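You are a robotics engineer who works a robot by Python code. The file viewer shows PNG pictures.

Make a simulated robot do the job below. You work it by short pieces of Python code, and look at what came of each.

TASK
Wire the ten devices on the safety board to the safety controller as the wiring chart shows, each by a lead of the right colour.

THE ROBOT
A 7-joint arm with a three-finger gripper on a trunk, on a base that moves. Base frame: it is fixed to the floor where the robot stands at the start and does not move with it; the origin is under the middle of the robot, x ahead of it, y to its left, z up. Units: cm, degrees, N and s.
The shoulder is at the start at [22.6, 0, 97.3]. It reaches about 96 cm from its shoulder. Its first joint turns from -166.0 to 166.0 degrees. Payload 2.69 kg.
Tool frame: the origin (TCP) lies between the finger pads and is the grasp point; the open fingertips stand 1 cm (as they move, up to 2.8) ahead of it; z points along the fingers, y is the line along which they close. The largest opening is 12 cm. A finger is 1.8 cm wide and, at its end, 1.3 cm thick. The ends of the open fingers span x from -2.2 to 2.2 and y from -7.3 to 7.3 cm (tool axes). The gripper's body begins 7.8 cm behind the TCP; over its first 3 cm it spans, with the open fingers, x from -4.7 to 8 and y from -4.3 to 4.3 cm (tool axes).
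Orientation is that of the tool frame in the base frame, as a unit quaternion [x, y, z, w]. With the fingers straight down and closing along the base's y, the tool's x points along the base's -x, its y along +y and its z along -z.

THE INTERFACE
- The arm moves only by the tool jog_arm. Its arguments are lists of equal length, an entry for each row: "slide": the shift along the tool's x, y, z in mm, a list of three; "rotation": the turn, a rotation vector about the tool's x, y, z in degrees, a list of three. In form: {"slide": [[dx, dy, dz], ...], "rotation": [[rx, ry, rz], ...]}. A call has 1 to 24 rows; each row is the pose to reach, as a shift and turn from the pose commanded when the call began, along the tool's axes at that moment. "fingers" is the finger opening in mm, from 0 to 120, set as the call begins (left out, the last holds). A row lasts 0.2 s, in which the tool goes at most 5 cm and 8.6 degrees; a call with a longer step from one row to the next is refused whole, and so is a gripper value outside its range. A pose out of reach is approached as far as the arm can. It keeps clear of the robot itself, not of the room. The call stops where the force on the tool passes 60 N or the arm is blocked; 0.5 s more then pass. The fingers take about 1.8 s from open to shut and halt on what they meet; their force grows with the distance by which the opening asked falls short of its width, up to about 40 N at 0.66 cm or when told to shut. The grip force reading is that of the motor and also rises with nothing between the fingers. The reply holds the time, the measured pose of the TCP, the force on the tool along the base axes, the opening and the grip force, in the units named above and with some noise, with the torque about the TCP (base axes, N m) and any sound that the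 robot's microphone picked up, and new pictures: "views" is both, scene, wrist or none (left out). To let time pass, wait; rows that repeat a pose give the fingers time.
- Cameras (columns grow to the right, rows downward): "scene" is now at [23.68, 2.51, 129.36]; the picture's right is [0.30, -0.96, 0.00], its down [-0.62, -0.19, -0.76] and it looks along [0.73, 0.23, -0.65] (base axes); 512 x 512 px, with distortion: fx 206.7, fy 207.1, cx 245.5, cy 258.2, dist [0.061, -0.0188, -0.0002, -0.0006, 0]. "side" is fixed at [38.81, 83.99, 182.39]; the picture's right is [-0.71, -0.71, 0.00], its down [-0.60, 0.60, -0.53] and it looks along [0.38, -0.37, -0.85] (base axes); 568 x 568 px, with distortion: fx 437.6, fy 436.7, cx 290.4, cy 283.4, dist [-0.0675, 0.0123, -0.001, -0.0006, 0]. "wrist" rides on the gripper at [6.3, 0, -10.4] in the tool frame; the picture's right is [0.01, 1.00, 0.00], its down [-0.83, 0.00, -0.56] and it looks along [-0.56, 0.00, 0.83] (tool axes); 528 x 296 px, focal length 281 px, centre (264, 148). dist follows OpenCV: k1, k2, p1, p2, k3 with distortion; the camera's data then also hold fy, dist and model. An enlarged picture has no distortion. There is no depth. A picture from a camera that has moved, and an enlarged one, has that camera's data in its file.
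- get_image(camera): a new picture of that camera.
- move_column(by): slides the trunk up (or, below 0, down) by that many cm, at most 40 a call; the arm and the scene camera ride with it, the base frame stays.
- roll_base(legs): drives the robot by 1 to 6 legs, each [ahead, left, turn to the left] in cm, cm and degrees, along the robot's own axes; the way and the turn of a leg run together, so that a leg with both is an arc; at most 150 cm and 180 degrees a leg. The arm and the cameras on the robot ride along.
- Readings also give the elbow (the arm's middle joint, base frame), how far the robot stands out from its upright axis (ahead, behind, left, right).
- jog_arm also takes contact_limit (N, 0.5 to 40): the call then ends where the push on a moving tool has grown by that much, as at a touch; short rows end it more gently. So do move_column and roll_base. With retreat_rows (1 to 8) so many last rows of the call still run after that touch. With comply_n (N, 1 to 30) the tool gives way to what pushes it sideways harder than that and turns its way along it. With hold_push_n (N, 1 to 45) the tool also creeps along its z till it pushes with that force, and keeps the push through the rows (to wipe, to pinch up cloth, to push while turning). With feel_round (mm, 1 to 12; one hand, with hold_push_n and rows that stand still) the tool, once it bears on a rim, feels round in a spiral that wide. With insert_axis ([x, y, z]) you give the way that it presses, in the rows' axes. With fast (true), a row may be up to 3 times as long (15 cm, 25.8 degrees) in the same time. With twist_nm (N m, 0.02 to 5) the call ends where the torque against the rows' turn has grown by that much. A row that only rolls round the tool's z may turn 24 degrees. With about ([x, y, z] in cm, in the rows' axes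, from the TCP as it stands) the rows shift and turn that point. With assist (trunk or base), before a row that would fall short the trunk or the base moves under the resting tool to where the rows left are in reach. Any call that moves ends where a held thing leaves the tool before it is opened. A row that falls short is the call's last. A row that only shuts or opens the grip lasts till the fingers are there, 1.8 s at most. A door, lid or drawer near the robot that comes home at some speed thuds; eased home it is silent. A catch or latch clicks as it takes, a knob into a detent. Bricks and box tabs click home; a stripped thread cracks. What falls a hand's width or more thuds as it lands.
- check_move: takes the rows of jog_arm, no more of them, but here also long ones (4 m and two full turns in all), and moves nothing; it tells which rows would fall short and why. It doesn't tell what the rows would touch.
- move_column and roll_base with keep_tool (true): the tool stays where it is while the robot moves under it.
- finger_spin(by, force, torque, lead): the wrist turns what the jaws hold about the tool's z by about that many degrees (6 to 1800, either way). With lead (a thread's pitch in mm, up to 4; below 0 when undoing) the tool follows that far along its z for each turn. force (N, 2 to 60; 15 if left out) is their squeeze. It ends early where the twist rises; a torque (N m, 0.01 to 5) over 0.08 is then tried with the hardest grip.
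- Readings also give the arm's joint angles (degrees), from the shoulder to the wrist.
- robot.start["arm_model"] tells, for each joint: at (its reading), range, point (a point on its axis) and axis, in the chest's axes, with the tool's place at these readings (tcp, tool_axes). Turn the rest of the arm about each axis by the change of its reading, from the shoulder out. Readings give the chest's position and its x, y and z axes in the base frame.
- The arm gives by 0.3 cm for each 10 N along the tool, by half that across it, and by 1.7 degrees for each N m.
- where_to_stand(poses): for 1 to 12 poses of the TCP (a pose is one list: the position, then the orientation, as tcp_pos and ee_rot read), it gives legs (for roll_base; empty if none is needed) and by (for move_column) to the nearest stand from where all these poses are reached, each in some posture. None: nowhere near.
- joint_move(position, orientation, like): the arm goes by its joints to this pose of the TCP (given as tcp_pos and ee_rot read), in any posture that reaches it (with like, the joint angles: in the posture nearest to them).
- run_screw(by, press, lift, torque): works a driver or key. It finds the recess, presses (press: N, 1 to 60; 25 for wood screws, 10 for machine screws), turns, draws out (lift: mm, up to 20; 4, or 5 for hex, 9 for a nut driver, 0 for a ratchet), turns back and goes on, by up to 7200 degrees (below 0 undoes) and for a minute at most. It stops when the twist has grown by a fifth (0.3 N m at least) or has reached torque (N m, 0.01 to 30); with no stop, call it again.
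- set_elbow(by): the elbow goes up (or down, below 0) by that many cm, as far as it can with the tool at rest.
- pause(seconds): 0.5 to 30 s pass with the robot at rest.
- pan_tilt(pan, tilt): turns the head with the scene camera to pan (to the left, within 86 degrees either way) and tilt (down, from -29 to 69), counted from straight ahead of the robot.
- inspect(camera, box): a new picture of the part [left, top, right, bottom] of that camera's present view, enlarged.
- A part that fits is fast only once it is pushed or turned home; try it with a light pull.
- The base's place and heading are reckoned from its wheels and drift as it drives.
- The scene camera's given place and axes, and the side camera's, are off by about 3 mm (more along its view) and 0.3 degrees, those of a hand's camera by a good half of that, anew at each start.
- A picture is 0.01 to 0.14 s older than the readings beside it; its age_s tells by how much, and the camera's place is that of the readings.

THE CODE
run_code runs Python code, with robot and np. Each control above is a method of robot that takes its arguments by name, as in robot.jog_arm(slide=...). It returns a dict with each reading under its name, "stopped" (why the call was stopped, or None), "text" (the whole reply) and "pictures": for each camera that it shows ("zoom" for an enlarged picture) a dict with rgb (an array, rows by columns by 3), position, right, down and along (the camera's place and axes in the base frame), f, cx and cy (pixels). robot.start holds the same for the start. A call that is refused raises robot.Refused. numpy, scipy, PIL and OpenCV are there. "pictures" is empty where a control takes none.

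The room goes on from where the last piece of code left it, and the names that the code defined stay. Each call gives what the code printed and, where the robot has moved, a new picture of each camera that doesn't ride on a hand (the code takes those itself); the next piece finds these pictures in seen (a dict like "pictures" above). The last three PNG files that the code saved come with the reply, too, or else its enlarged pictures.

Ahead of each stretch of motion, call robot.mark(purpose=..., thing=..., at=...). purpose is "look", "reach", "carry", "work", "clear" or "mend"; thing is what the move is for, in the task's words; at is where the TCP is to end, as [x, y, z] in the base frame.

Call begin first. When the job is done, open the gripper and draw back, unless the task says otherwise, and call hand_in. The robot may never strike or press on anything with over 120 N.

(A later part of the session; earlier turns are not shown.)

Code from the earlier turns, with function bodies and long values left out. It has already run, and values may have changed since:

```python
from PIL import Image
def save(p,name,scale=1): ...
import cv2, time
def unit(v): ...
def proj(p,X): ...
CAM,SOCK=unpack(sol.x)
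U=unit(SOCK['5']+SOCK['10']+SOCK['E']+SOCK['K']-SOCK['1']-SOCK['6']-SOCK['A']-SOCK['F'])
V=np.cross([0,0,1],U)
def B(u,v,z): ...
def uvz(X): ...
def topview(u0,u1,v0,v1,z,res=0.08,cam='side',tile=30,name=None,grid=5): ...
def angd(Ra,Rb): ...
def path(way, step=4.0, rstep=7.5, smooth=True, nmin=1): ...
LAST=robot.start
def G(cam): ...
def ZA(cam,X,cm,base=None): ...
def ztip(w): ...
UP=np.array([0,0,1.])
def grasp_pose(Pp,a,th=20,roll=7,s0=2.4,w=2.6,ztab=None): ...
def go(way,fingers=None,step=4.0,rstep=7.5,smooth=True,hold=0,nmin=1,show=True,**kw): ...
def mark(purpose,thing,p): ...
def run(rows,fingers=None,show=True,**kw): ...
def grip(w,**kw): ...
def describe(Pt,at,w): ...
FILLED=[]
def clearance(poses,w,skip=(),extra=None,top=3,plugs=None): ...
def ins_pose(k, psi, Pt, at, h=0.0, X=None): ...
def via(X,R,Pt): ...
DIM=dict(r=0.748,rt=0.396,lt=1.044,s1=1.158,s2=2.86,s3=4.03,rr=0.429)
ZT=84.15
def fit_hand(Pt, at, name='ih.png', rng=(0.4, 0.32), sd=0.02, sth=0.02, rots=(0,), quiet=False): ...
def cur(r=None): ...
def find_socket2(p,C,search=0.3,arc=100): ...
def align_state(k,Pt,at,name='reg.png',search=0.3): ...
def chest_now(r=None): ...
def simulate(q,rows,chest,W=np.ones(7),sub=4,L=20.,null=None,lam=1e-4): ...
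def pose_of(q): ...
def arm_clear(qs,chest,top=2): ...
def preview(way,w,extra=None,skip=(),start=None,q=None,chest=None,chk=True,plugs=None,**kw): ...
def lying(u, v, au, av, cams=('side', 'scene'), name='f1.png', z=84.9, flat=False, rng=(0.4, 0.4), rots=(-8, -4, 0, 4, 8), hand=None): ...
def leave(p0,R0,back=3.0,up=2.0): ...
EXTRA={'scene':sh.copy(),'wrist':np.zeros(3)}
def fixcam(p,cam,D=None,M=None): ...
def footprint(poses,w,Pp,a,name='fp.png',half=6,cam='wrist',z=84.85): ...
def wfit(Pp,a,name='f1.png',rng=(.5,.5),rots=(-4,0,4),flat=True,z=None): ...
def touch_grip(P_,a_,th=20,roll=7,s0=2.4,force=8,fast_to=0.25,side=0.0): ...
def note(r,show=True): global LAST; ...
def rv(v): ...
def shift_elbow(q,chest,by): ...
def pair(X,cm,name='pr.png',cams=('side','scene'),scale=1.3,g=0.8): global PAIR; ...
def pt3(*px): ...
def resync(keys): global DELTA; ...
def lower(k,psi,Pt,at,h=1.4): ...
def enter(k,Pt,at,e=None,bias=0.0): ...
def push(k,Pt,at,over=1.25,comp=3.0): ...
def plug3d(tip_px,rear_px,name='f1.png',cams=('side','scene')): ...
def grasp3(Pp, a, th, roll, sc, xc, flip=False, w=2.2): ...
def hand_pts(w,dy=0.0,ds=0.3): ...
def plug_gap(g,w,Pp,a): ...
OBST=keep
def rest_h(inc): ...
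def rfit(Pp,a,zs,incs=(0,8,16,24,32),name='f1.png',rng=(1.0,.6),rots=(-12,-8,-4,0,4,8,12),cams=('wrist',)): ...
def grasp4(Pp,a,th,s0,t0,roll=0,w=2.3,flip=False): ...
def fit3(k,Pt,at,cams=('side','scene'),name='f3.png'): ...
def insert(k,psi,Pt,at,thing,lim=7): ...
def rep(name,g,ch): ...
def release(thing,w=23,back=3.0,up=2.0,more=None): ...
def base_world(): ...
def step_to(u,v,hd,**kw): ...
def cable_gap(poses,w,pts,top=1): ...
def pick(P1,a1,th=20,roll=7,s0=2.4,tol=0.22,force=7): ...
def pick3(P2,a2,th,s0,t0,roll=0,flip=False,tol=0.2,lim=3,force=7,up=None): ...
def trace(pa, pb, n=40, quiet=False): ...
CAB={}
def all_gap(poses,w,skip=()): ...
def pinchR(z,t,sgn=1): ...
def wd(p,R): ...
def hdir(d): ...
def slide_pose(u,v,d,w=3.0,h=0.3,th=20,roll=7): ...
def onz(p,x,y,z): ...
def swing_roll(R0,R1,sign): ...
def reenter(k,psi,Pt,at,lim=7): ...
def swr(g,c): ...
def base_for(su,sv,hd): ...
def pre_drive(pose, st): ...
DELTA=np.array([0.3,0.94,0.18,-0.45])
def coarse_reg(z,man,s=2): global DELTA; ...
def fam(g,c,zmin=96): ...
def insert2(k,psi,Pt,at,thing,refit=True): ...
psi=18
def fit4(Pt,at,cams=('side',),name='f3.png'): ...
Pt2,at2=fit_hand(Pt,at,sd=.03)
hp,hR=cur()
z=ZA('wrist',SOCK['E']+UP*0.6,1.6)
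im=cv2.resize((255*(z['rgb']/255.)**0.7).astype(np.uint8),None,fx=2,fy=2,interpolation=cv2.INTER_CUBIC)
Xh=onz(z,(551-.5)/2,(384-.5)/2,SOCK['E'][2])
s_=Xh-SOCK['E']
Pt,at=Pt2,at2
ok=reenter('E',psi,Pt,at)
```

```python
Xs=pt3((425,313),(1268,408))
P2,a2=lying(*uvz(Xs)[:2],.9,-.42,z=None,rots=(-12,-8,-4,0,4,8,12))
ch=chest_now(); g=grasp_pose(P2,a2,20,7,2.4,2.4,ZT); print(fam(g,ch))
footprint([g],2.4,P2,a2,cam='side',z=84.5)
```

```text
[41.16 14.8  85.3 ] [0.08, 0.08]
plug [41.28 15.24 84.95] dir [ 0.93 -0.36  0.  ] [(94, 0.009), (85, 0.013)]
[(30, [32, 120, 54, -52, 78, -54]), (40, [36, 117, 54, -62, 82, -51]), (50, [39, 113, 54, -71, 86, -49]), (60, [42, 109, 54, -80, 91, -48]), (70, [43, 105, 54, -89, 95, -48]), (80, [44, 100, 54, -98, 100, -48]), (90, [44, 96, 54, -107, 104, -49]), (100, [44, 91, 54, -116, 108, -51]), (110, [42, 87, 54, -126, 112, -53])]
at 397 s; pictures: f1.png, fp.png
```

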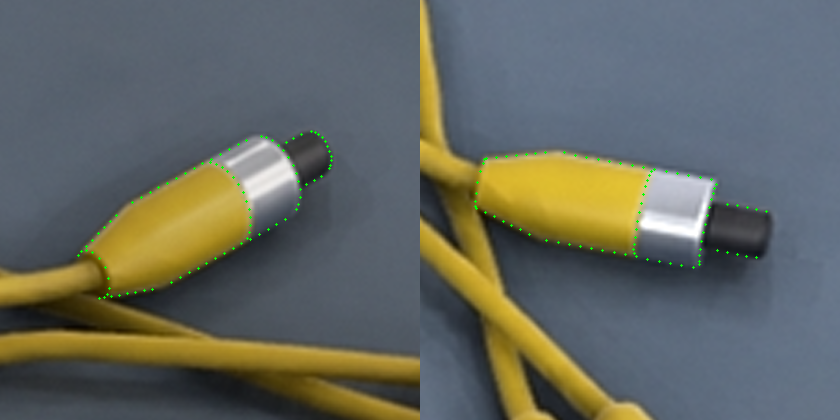

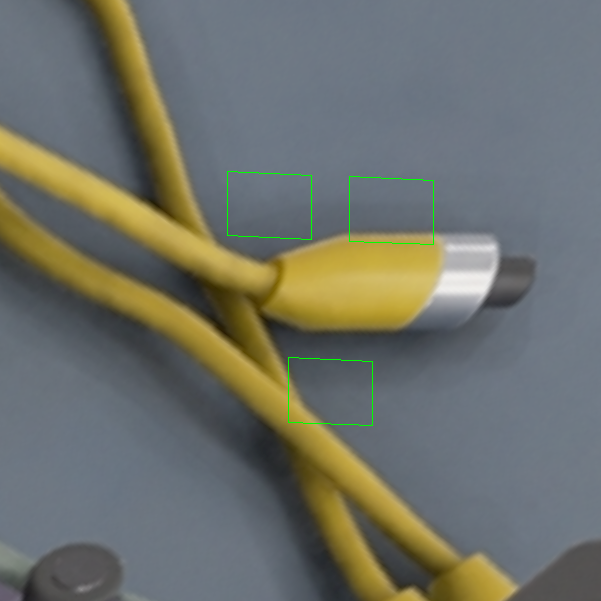

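```python
gs=grasp_pose(P2,a2,20,7,1.6,2.3,ZT)
p0,R0=cur(); lv=leave(p0,R0,3.5,2.5); f=swing_roll(R0,gs[1],0)
way=[lv[0],(lv[1][0],f(.08,.03)),(B(30,6,99),f(.5,.4)),(B(37.5,12.5,96),f(.92,.9)),(gs[0]+UP*3.2,gs[1])]
o=preview(way,2.3,skip=('plugE','devE'))
release('yellow lead in device E',23,3.5,2.5)
mark('reach','free plug of the yellow lead in device E',g[0])
r=go(way,step=3.5,hold=1)
P3,a3=wfit(P2,a2,rng=(1.0,1.0),rots=(-10,-5,0,5,10)); print((P3-P2)@np.c_[U,V,UP])
footprint([grasp_pose(P3,a3,20,7,2.4,2.3),grasp_pose(P3,a3,20,7,1.6,2.3)],2.3,P3,a3,z=P3[2]-0.3); save(G('wrist'),'w.png',2)
```

```text
swing 78 roll -63
 hand [('table', 3.21), ('fE', 4.85), ('board', 5.71)] arm [('table', 5.9), ('chart', 6.7)] 
 q end [ 45. 102. -94.  54. -98. 102. -50.] elbow [ 40. -19. 109.] lowest [ 54. -34.  91.] q1max 80.0 q4max 131.0 q6 62.0 103.0 maxstep 10.0 miss 0.00
15 every row is in reach
t 401.4 stop  | tcp [39.13 15.85 90.35] Fuv [-0.    0.41  0.2 ] grip 2.27 0.1  
   q [ 44. 102. -94.  52. -97. 102. -51.] elb [ 39. -19. 109.] []
   err [-0.18 -0.04  0.18] 0.59
plug [41.31 15.27 85.  ] dir [ 0.93 -0.36  0.  ] [(92, 0.006)]
[0.03 0.03 0.04]
at 401 s; pictures: scene, side, f1.png, fp.png, w.png
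```

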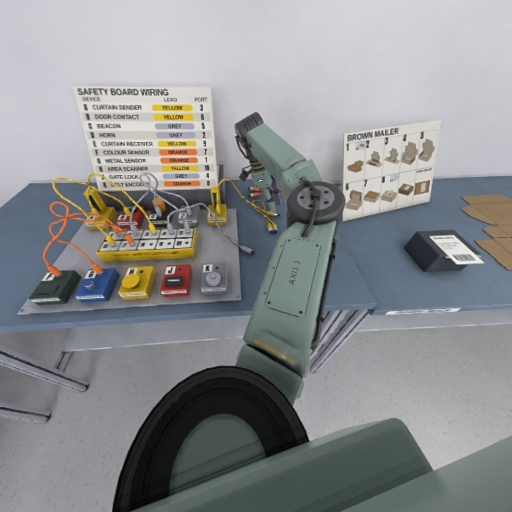

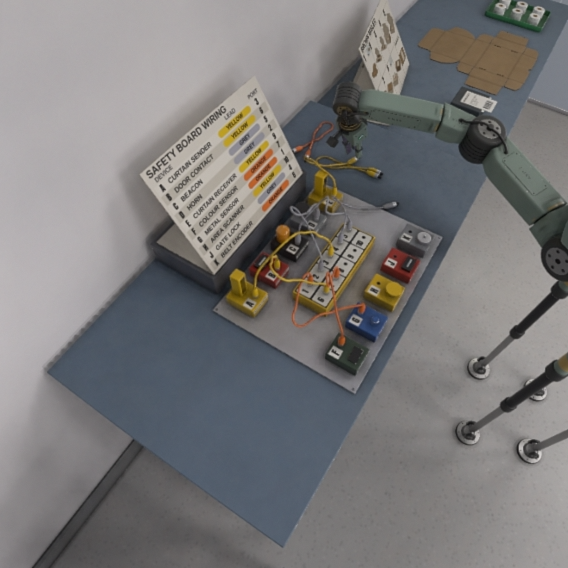

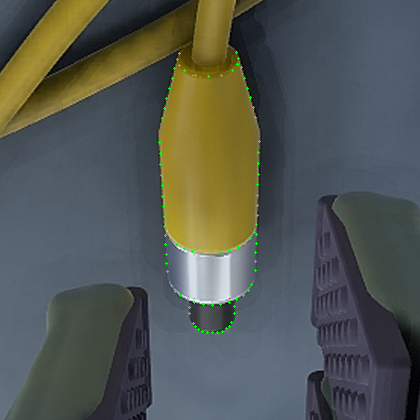

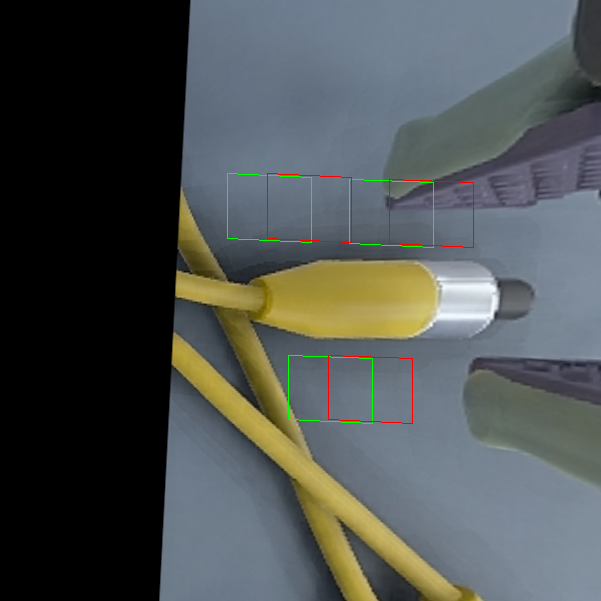

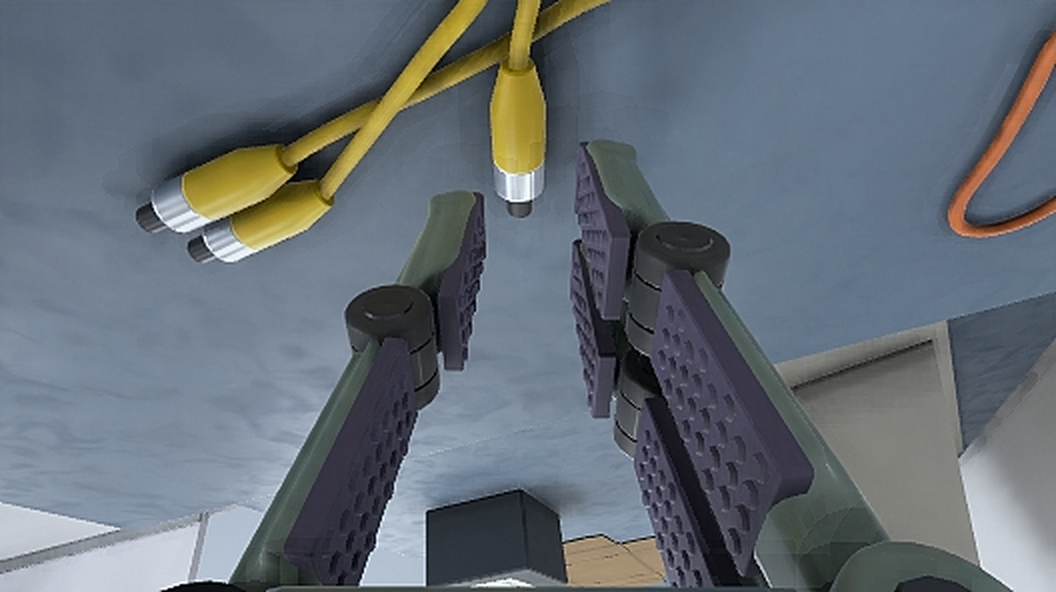

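```python
gs=grasp_pose(P3,a3,20,7,2.0,2.3); g=grasp_pose(P3,a3,20,7,2.4,2.3); p0,R0=cur()
rows=path([(p0,R0),(gs[0]+UP*1.7,gs[1]),(gs[0]+UP*0.55,gs[1])],step=0.6)+[((gs[0]+g[0])/2+UP*0.35,g[1]),(g[0]+UP*0.25,g[1])]+[(g[0]+UP*x,g[1]) for x in np.arange(0.17,-0.6,-0.08)]
r=run(rows,contact_limit=3); hp,hR=cur(); print((hp-g[0])@np.c_[a3,np.cross(UP,a3),UP])
def finish_pick(P1,a1,s0=2.4,tol=0.2):
    hp,hR=cur(); P3,a3=wfit(P1,a1,rng=(.5,.4),rots=(-3,0,3),name='f2.png'); Pt,at=hR.T@(P3-hp),hR.T@a3
    w=LAST['grip_width']; describe(Pt,at,w); q=np.array([0,0,ztip(w)])-Pt; s=-q@at; t0=q@unit(np.array([at[2],0,-at[0]]))
    if t0<-0.12 or abs(s-s0)>0.8: print('not gripping'); return Pt,at
    if abs(s-s0)>tol: run([(hp+a3*(s-s0),hR)]*2,show=False); Pt=Pt-at*(s-s0)
    grip(7); return fit_hand(Pt*[1,0,1]+[0,.08,0],at,sd=0.03)
Pt,at=finish_pick(P3,a3)
```

```text
t 404.7 stop stopped in row 14: the force on the tool changed by as much as was ask | tcp [38.18 16.19 87.41] Fuv [ 0.54 -0.33  1.4 ] grip 2.27 0.0  
   q [ 44. 100. -95.  54. -98. 100. -48.] elb [ 40. -18. 107.] []
[-0.13 -0.   -0.05]
plug [41.18 15.36 84.98] dir [ 0.93 -0.36 -0.  ] [(87, 0.007)]
in hand: shoulder [-2.27  0.07  3.41] theta 20.1 yaw 0.4 s0 2.38 t0 0.12
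t 405.7 stop  | tcp [38.23 16.32 87.26] Fuv [-0.86  0.72  0.7 ] grip 1.53 26.4  
   q [ 44. 100. -96.  54. -98. 100. -48.] elb [ 39. -18. 108.] []
in hand: shoulder [-2.28  0.06  3.4 ] theta 20.0 yaw -0.2 s0 2.40 t0 0.06
   n 90 med 0.009
at 406 s; pictures: scene, side, f2.png, ih.png
```

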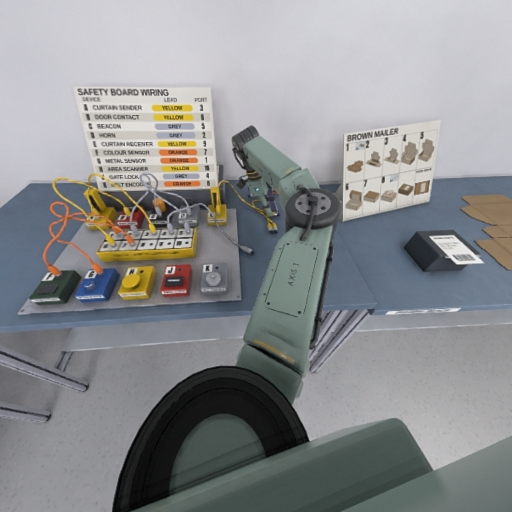

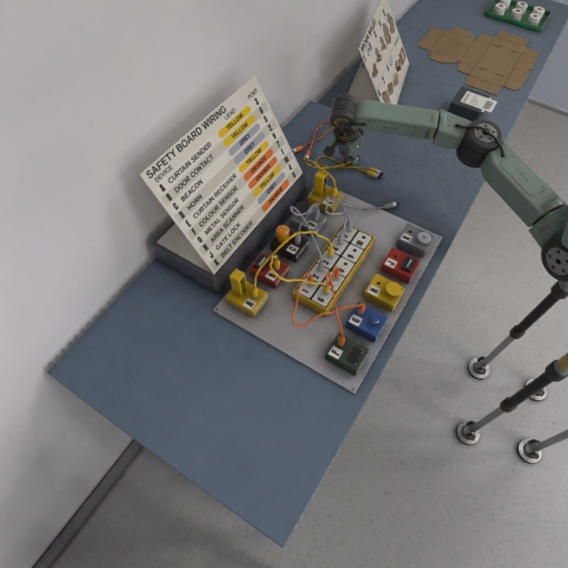

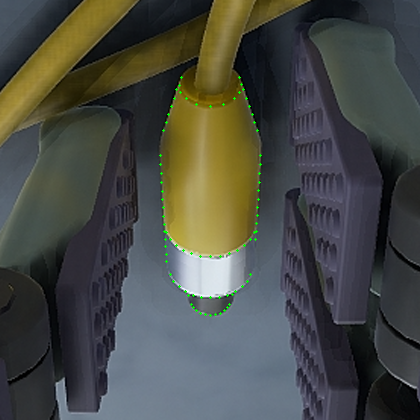

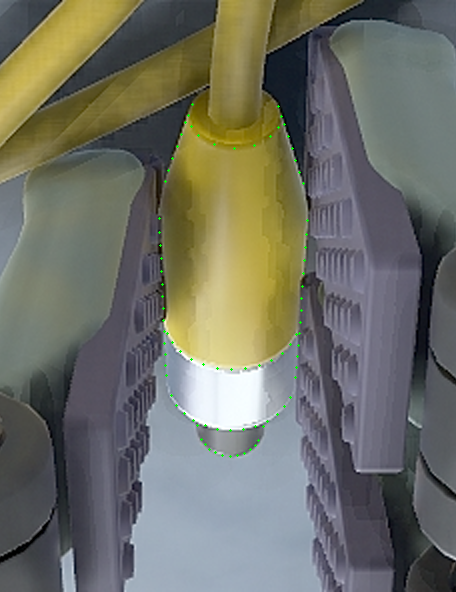

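```python
p0,R0=cur(); ch=chest_now()
for psi in (-10,0,10,20):
    g=ins_pose('9',psi,Pt,at); print(psi,swr(g,ch),clearance([g],2.3,skip=('ctrl',)),all_gap([g,(g[0]+UP*4,g[1])],2.3),fam(g,ch)[:2])
psi=2; ip,iR=ins_pose('9',psi,Pt,at); f=swing_roll(R0,iR,0)
way=[(p0+UP*3.5,R0),via(B(38,6,98),f(.1,.2),Pt),via(B(27,-2,103),f(.3,.5),Pt),via(B(14,-3.5,101),f(.6,.85),Pt),via(B(7,-3,96.5),f(.88,1),Pt),(ip+UP*3.3,iR)]
preview(way+[(ip,iR)],1.5,skip=('ctrl',)); rows=path([(p0,R0)]+way); print(all_gap(rows,1.5))
```

```text
-10 60..70 [('fH', 1.03), ('fJ', 2.43), ('devH', 2.52)] [(3.7, 'G3', [3.9, -0.3, 5.9]), (4.6, 'A3', [3.2, -5.8, 5.4])] [(60, [33, 117, 138, -137, 105, 129]), (70, [35, 108, 138, -143, 111, 121])]
0 60..90 [('fJ', 1.56), ('devJ', 2.52), ('fH', 2.61)] [(3.4, 'G3', [3.9, 0.4, 5.9]), (4.3, 'C5', [3.8, 3.1, 7.0])] [(60, [41, 117, 143, -146, 95, 124]), (70, [43, 108, 143, -150, 100, 115])]
10 60..90 [('fJ', 1.57), ('devJ', 2.52), ('plug4', 2.87)] [(3.2, 'G3', [3.7, 1.2, 5.9]), (4.0, 'C5', [3.6, 4.0, 6.4])] [(60, [50, 118, 147, -155, 83, 119]), (70, [52, 108, 147, -157, 87, 110])]
20 - [('fJ', 1.58), ('devJ', 2.52), ('plug4', 2.65)] [(3.0, 'G3', [3.7, 2.0, 5.6]), (3.7, 'C5', [3.5, 4.7, 5.7])] []
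swing 73 roll 80
 hand [('fJ', 1.57), ('devJ', 2.52), ('fH', 2.8)] arm [('chart', 6.0), ('fJ', 9.5)] 
 q end [  43.  114. -102.  144. -149.   95.  120.] elbow [ 38. -20. 116.] lowest [ 39. -18. 109.] q1max 67.0 q4max 144.0 q6 90.0 106.0 maxstep 14.0 miss 0.00
19 every row is in reach
[(3.5, 'G3', [2.7, 1.5, 6.4]), (4.5, 'C5', [4.5, 3.3, 6.7])]
at 406 s; pictures: scene, side
```

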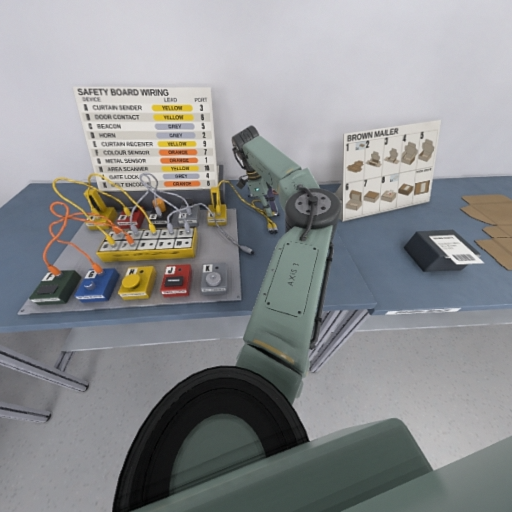

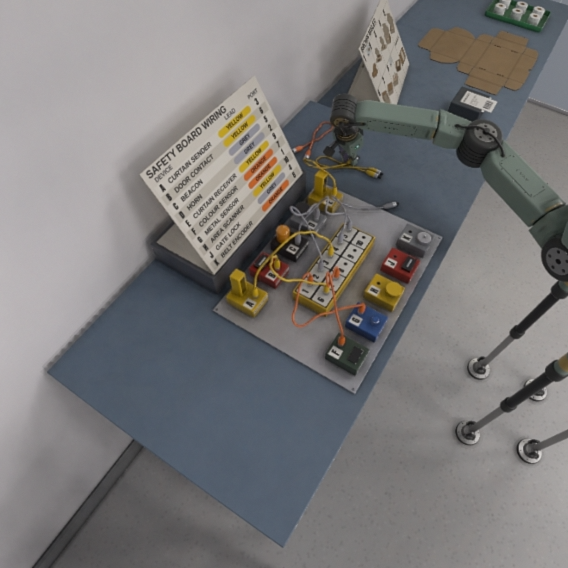

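```python
psi=-3; ip,iR=ins_pose('9',psi,Pt,at); f=swing_roll(R0,iR,0)
way=[(p0+UP*3.5,R0),via(B(38,6,98),f(.1,.2),Pt),via(B(27,-2,103),f(.3,.5),Pt),via(B(14,-3.5,101),f(.6,.85),Pt),via(B(7,-3,96.5),f(.88,1),Pt),(ip+UP*3.3,iR)]
mark('carry','yellow lead of device E to port 9',ip+UP*3.3)
r=go(way,step=3.2,rstep=6.5,hold=1)
Pt,at=fit_hand(Pt,at,sd=.03)
resync(['9','8','10'])
Pt,at=fit4(Pt,at)
pair(B(13,4,95),17)
```

```text
swing 71 roll 85
t 410.8 stop  | tcp [ 5.07 -4.81 95.45] Fuv [ 0.72  0.86 -0.8 ] grip 1.53 25.7  
   q [  43.  111.  -93.  142. -143.  102.  115.] elb [ 38. -20. 114.] []
   err [-0.1   0.06 -0.11] 0.51
in hand: shoulder [-2.25  0.07  3.37] theta 19.2 yaw 0.4 s0 2.36 t0 0.05
   n 88 med 0.012
   9 [-0.09 -0.21] 0.79
   8 [-0.12 -0.22] 0.51
   10 [-0.52 -0.61] 0.05
   shift [-0.09 -0.26  0.06]
plug [ 5.3  -2.34 92.25] dir [ 0.   -0.01 -1.  ] [(87, 0.015), (28, 0.015)]
in hand: shoulder [-2.11  0.07  3.17] theta 19.6 yaw 0.3 s0 2.16 t0 0.21
at 411 s; pictures: scene, side, ih.png, f3.png, pr.png
```

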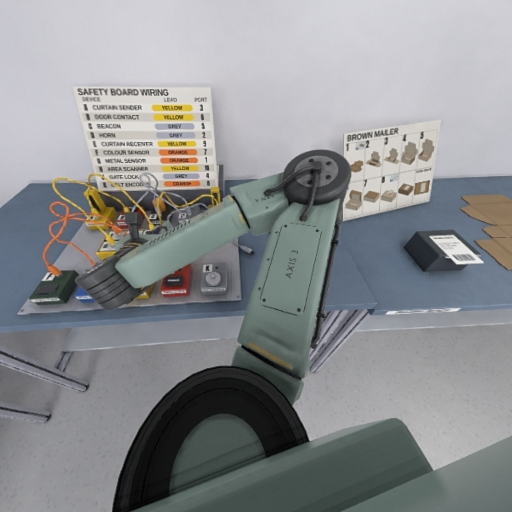

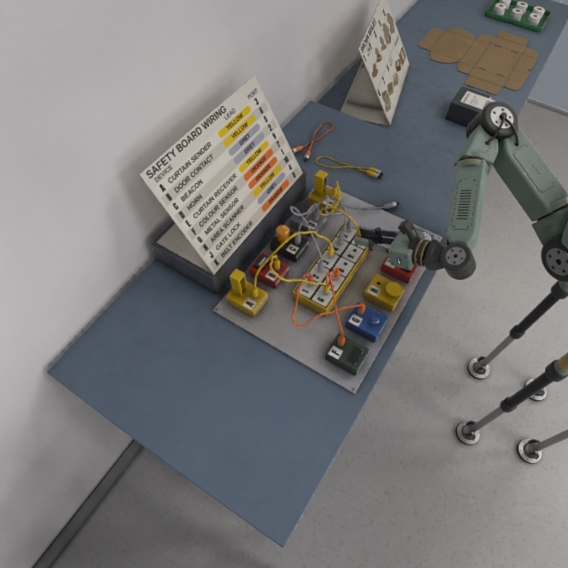

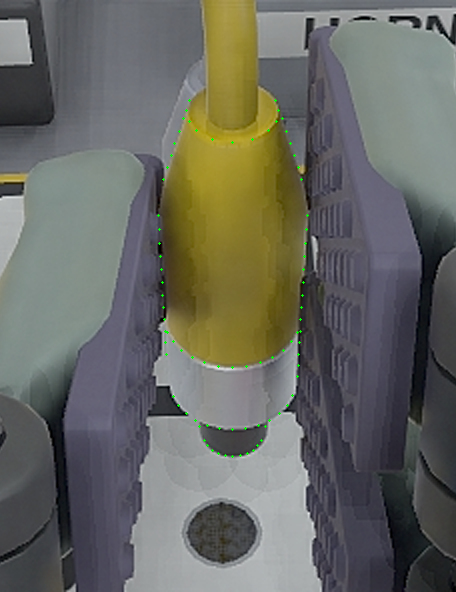

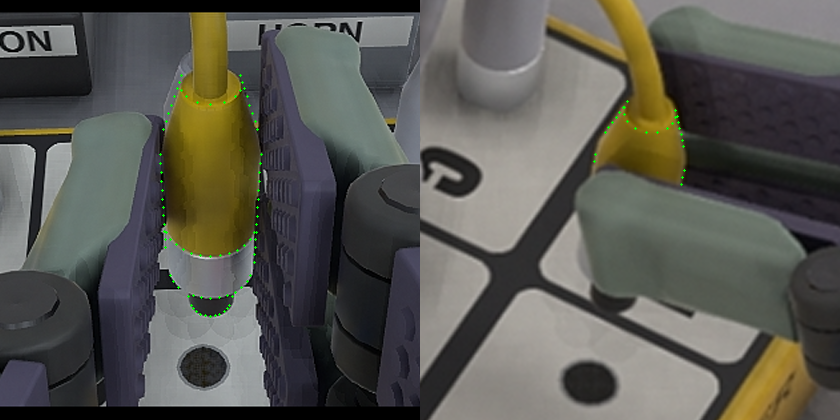

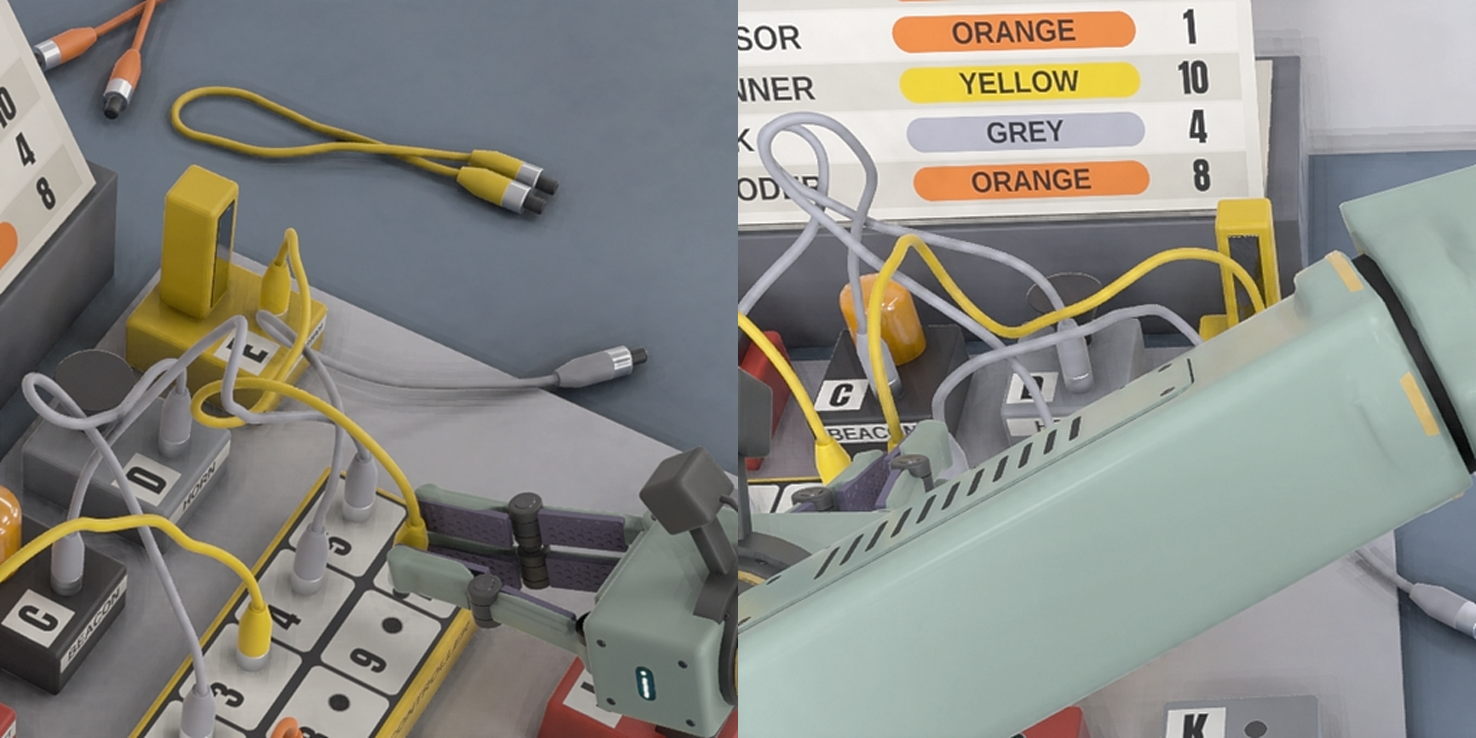

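```python
import inspect as _ins
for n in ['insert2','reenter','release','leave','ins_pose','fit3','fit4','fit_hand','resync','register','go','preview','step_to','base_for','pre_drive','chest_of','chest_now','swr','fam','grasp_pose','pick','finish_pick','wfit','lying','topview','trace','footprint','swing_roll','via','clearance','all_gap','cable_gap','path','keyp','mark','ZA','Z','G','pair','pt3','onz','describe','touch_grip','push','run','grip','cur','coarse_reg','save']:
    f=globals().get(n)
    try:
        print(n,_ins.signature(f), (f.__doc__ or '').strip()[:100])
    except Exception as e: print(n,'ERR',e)
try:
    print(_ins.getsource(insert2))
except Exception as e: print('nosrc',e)
print(psi,Pt,at)
print(cur())
print(FILLED)
print({k:len(v) for k,v in CAB.items()})
print(OBST if len(str(OBST))<3000 else str(OBST)[:3000])
```

```text
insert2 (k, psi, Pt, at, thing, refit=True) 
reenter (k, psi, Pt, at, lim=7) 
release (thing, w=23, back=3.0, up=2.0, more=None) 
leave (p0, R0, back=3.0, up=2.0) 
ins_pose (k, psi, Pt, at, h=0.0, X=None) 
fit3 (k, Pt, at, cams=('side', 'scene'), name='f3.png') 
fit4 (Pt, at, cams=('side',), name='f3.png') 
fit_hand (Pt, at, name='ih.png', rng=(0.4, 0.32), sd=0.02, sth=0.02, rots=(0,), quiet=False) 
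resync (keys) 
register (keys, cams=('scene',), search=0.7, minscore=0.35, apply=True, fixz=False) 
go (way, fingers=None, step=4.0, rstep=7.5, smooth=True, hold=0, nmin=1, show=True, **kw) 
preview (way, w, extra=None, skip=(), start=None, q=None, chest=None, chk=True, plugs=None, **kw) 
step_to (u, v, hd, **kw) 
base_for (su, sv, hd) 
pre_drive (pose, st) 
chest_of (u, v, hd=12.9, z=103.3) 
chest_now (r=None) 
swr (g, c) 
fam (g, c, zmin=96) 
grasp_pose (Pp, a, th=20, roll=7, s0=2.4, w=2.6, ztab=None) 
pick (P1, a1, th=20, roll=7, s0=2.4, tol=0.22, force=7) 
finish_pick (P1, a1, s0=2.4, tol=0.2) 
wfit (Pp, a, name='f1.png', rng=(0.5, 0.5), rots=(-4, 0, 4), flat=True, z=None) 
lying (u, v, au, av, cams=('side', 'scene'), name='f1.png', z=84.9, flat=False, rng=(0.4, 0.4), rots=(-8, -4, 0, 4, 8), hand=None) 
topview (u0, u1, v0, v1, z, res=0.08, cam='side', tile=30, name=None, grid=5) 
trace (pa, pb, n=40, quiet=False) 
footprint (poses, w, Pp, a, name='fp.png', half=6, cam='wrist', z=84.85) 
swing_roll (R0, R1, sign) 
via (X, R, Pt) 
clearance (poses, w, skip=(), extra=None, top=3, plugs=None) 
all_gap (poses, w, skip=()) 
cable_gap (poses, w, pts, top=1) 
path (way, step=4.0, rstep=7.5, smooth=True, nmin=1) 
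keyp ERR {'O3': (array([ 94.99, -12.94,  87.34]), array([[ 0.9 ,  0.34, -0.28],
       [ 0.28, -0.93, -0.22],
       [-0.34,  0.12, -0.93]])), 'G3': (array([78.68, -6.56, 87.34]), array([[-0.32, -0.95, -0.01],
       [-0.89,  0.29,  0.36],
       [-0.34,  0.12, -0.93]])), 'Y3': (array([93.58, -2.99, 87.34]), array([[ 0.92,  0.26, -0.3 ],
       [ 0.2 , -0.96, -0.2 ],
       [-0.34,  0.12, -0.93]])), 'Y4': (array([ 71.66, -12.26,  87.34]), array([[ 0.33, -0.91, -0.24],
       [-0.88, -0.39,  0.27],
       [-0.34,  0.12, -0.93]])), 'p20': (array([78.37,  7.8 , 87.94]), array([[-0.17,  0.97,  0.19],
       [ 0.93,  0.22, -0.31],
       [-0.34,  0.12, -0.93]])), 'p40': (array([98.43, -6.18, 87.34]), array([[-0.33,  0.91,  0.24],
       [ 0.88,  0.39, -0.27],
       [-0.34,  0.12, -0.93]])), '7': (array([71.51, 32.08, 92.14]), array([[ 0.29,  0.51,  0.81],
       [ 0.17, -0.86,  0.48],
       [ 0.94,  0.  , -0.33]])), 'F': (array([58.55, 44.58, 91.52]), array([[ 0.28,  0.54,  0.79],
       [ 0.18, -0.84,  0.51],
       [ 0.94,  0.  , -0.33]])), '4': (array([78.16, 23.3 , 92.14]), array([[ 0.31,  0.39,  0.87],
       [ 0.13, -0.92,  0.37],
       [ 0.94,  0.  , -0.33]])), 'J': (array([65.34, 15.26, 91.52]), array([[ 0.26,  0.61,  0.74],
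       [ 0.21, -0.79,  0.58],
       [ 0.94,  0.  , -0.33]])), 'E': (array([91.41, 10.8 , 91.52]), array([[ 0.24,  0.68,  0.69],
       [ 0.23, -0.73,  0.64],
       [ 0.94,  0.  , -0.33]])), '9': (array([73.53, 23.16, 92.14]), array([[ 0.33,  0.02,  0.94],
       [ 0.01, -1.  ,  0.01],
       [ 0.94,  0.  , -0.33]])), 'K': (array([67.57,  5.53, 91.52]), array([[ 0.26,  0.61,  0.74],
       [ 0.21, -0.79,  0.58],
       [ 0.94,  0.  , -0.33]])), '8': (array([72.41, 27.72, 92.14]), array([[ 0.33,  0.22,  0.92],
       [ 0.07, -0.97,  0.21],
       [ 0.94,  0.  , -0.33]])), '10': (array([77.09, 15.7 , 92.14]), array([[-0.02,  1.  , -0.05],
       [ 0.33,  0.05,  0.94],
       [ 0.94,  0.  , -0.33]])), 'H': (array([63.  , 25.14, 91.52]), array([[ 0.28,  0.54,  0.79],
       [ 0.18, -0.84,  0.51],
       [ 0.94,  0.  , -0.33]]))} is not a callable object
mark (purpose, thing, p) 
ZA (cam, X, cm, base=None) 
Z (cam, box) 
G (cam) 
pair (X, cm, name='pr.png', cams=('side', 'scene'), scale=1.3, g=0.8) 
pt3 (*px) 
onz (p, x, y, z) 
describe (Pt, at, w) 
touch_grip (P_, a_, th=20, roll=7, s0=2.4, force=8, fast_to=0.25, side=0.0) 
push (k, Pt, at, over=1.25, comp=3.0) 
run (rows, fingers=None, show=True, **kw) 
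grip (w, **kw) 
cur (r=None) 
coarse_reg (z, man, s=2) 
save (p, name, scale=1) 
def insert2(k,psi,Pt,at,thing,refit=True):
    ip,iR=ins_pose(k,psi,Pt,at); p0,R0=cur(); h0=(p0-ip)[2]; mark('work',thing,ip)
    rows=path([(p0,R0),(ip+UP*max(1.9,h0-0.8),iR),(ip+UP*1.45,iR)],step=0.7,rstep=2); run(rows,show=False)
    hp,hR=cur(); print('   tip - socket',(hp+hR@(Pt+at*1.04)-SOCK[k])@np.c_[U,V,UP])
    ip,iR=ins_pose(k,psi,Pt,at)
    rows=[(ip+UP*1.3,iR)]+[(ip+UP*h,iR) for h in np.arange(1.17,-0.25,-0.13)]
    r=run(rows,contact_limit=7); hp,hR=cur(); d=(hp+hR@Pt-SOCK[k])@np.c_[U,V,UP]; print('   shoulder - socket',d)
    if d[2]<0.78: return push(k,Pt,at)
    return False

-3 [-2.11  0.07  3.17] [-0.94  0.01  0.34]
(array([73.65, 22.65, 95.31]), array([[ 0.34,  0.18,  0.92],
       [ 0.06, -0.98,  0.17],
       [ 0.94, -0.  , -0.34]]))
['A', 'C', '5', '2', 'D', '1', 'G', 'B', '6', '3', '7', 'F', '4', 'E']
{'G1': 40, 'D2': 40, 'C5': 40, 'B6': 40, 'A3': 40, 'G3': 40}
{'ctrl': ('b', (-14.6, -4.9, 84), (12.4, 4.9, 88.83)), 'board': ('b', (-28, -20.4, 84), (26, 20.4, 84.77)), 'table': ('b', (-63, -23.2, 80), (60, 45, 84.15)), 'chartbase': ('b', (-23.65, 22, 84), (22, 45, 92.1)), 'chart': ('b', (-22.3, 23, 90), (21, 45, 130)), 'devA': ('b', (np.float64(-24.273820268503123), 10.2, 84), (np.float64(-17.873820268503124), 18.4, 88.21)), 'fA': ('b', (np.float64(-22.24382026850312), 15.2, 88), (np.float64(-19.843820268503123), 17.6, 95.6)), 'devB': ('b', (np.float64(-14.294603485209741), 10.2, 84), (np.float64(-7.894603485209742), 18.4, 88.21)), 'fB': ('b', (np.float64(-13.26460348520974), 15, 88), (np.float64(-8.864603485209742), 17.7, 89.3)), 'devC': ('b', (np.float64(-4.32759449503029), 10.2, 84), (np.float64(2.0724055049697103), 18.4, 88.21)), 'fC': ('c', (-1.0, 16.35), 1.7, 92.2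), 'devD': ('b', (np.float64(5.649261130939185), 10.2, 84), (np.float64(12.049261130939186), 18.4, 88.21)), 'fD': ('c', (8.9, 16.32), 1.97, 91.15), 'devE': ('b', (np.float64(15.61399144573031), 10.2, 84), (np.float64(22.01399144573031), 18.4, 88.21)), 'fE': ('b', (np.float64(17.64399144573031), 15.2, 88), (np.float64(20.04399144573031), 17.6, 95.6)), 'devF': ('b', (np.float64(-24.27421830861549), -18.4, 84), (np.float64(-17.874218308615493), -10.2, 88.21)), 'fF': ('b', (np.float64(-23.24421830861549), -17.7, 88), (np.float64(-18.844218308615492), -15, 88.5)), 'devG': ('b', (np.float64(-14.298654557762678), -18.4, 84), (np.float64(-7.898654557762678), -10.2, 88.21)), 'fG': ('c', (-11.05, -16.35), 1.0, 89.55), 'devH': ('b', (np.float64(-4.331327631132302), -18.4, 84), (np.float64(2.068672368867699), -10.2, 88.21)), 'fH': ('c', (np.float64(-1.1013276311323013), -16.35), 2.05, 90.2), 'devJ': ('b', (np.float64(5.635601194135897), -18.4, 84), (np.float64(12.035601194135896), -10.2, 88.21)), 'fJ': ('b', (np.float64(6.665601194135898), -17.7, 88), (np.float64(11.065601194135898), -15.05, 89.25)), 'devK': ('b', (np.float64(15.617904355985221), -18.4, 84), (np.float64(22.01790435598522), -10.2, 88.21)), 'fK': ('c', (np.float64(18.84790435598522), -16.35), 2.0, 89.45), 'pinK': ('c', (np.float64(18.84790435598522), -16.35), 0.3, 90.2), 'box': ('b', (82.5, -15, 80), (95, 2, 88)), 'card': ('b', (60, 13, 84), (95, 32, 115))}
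at 411 s; pictures: none, as the robot has not moved
```

```python
ok=insert2('9',psi,Pt,at,'yellow lead from device E into port 9')
print(ok)
```

```text
tip - socket [-0.09  0.01  0.5 ]
t 413.4 stop stopped in row 6: the force on the tool changed by as much as was aske | tcp [ 5.13 -4.67 93.  ] Fuv [0.56 0.17 0.1 ] grip 1.53 26.1  
   q [  41.  110.  -98.  142. -146.  104.  118.] elb [ 37. -18. 113.] []
   shoulder - socket [ 0.08 -0.09  1.22]
False
at 413 s; pictures: scene, side
```

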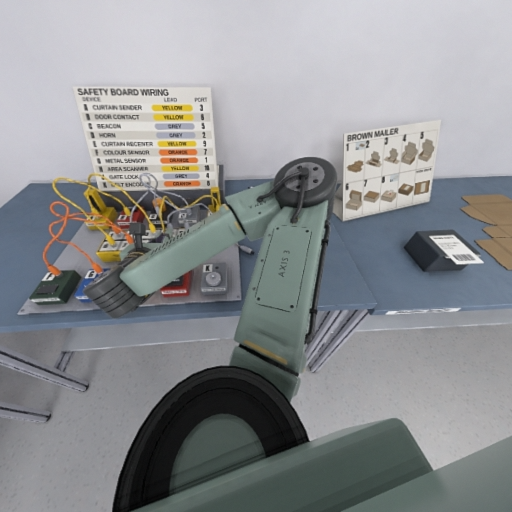

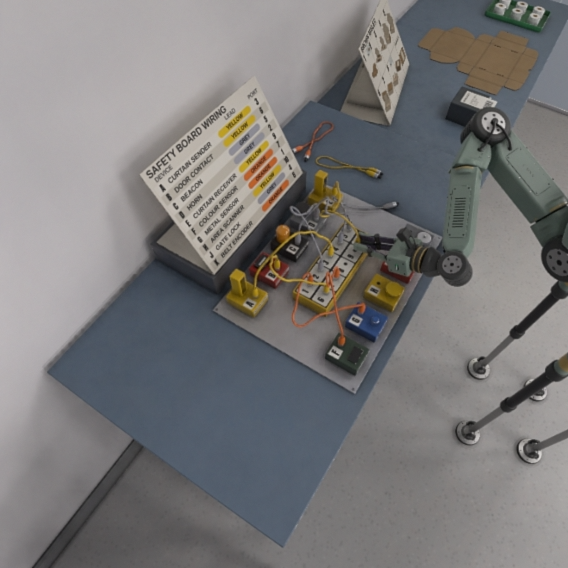

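```python
print(LAST['text'])
hp,hR=cur()
zw=ZA('wrist',SOCK['9']+UP*1.0,2.2); zs=ZA('side',SOCK['9']+UP*1.0,3.0)
def ov(p,sc=2):
    im=cv2.resize((255*(p['rgb']/255.)**0.7).astype(np.uint8),None,fx=sc,fy=sc,interpolation=cv2.INTER_CUBIC)
    th=np.linspace(0,2*np.pi,40)
    for r,col in((0.5,(0,255,0)),):
        X=SOCK['9']+np.outer(np.cos(th),U)*r+np.outer(np.sin(th),V)*r
        for t_ in proj(p,X): cv2.circle(im,tuple(np.round(t_*sc+.5).astype(int)),1,col,-1)
    X=hp+hR@(Pt+at*1.04)+np.outer(np.cos(th),U)*.4+np.outer(np.sin(th),V)*.4
    for t_ in proj(p,X): cv2.circle(im,tuple(np.round(t_*sc+.5).astype(int)),1,(255,0,0),-1)
    return im
Image.fromarray(ov(zw)).save('a.png'); Image.fromarray(ov(zs,1)).save('b.png')
print(DIM)
```

```text
time: 413.4
tcp_pos: [73.25, 23.51, 92.93]
ee_rot: [0.814, 0.073, 0.574, -0.052]
wrist_force: [0.3, -0.5, 0.1]
ft_torque: [0.04, -0.04, 0.02]
grip_width: 1.53
finger_force: 26.1
joint angles: [40.8, 109.5, -98.1, 142.2, -146.5, 103.6, 117.8]
elbow: [67.58, -10.65, 112.89]
joints allow a turn about the tool's z of: [80.0, -300.0]
trunk travel left (down, up): [-59.1, 2.2]
robot x, y, heading: [13.27, -14.37, 24.6]
stands out: [73.6, 30.6, 30.6, 30.6]
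chest position: [24.57, -9.05, 101.4]
chest axes: [[0.9067, 0.4217, 0.0001], [-0.4217, 0.9067, 0.0], [-0.0001, -0.0001, 1.0]]
head pan, tilt: [-15.1, 48.0]
stopped in row 6: the force on the tool changed by as much as was asked; the commanded pose now lies on the row's line, as far along as the tool got
{'r': 0.748, 'rt': 0.396, 'lt': 1.044, 's1': 1.158, 's2': 2.86, 's3': 4.03, 'rr': 0.429}
at 413 s; pictures: a.png, b.png
```

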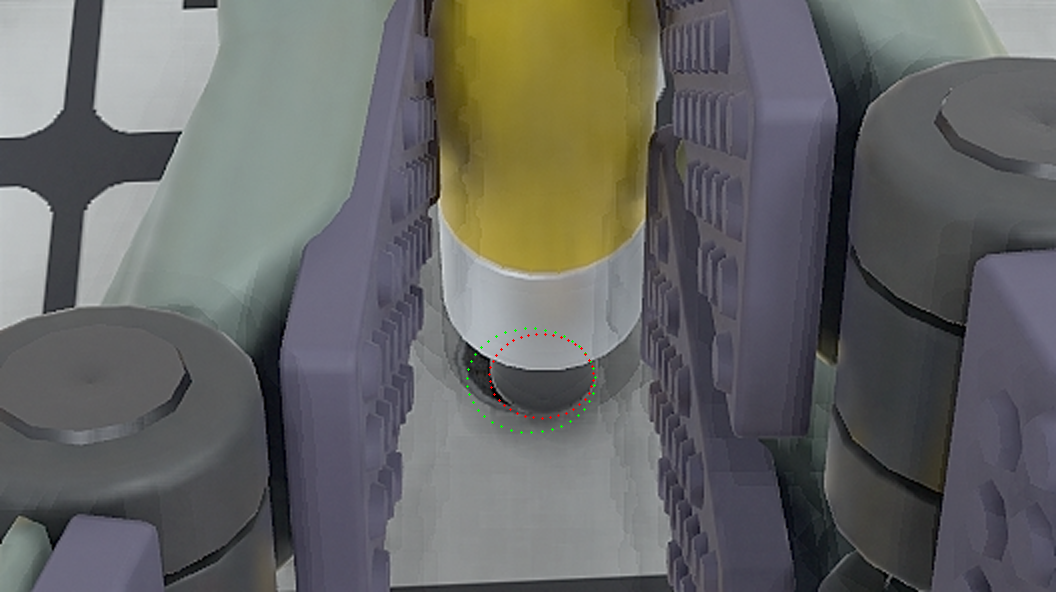

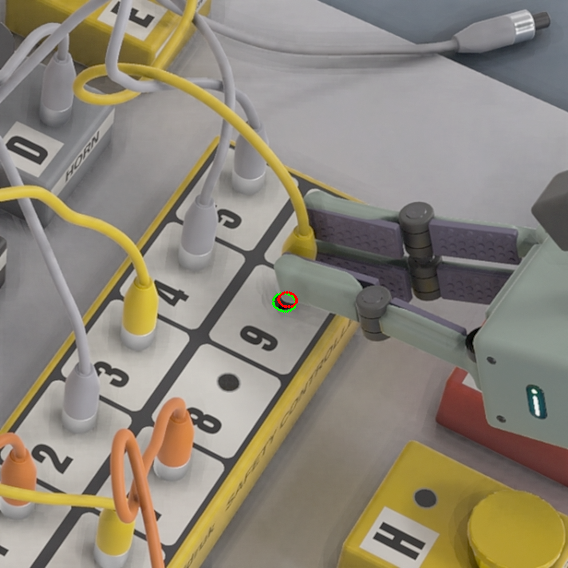

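```python
zw=ZA('wrist',SOCK['9']+UP*0.1,1.2)
im=zw['rgb'].astype(float); im=np.clip((im-20)/(150-20),0,1)**0.9*255
im=cv2.resize(im.astype(np.uint8),None,fx=2,fy=2,interpolation=cv2.INTER_CUBIC)
Image.fromarray(im).save('a.png')
print(proj(zw,SOCK['9'])*2,proj(zw,SOCK['9']+U*.1)*2,proj(zw,SOCK['9']+V*.1)*2,proj(zw,SOCK['9']+UP*.1)*2, proj(zw,hp+hR@(Pt+at*1.04))*2)
zs=ZA('side',SOCK['9']+UP*0.5,1.5)
Image.fromarray(zs['rgb']).save('b.png')
print(proj(zs,SOCK['9']),proj(zs,SOCK['9']+U*.1),proj(zs,SOCK['9']+V*.1),proj(zs,SOCK['9']+UP*.1), proj(zs,hp+hR@(Pt+at*1.04)))
```

```text
[537.16 315.17] [556.61 314.38] [536.21 299.44] [537.13 303.73] [553.28 308.72]
[283.47 295.18] [284.51 293.66] [281.49 294.22] [283.75 293.85] [286.66 292.49]
at 413 s; pictures: a.png, b.png
```

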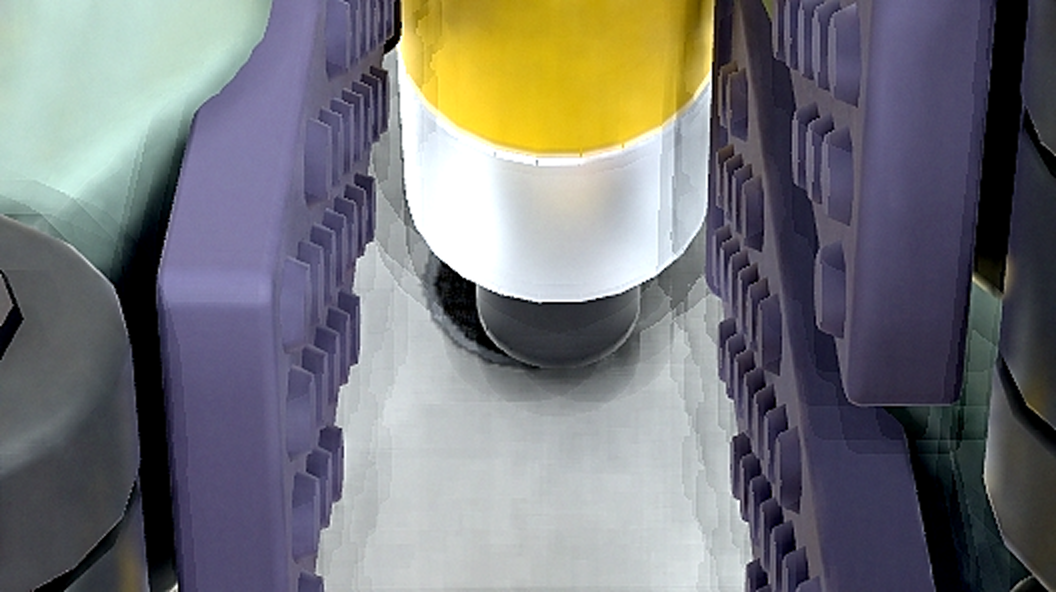

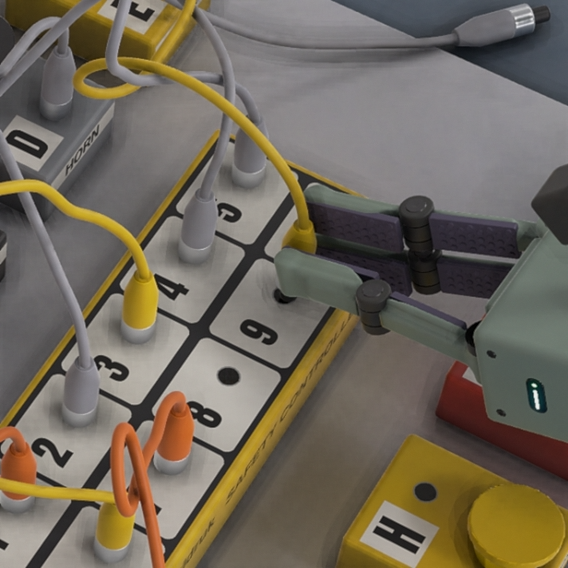

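```python
hp,hR=cur()
Pt=hR.T@(SOCK['9']+U*.19-V*.13+UP*0.07-hp)-at*1.04
print(Pt)
ip,iR=ins_pose('9',psi,Pt,at); print((ip-hp)@np.c_[U,V,UP],angd(iR,hR))
mark('work','yellow lead from device E into port 9',ip)
ok=reenter('9',psi,Pt,at); print(ok)
```

```text
[-2.22  0.18  3.18]
[-0.18  0.12 -1.11] 0.11217131745877014
t 416.2 stop stopped in row 11: the force on the tool changed by as much as was ask | tcp [ 4.89 -4.44 92.45] Fuv [ 1.26 -2.46  0.7 ] grip 1.53 26.5  
   q [  40.  109.  -99.  142. -148.  104.  118.] elb [ 37. -18. 113.] []
   shoulder - socket [-0.02  0.07  0.46]
t 418.7 stop  | tcp [ 5.17 -4.49 91.85] Fuv [-1.71  3.6  -2.2 ] grip 1.47 25.6 HEARD snap 
   q [  40.  108. -100.  142. -148.  104.  118.] elb [ 37. -18. 112.] []
   shoulder - socket [ 0.02  0.12 -0.16] lean [-0.06 -0.  ]
True
at 419 s; pictures: scene, side
```

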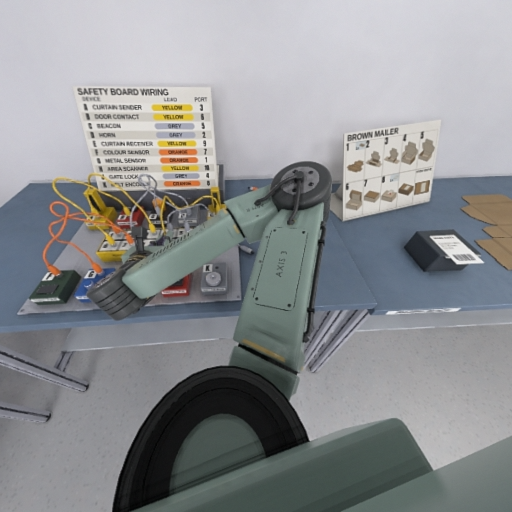

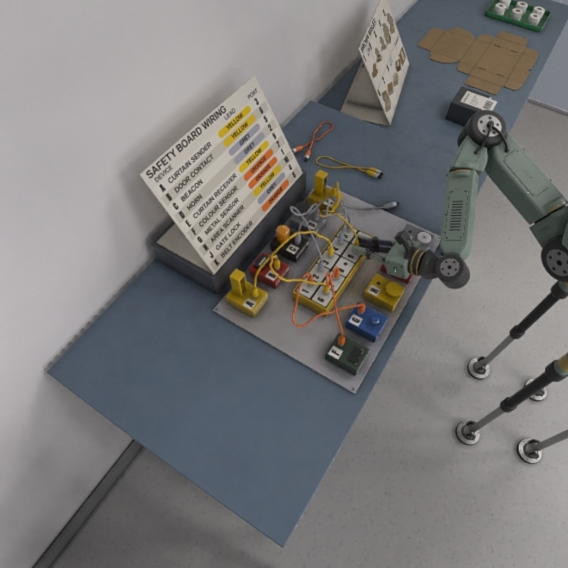

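```python
topview(-5,60,-22,42,84.9,res=0.08,name='top.png')
pair(B(10,2,92),22)
```

```text
at 419 s; pictures: top.png, pr.png
```

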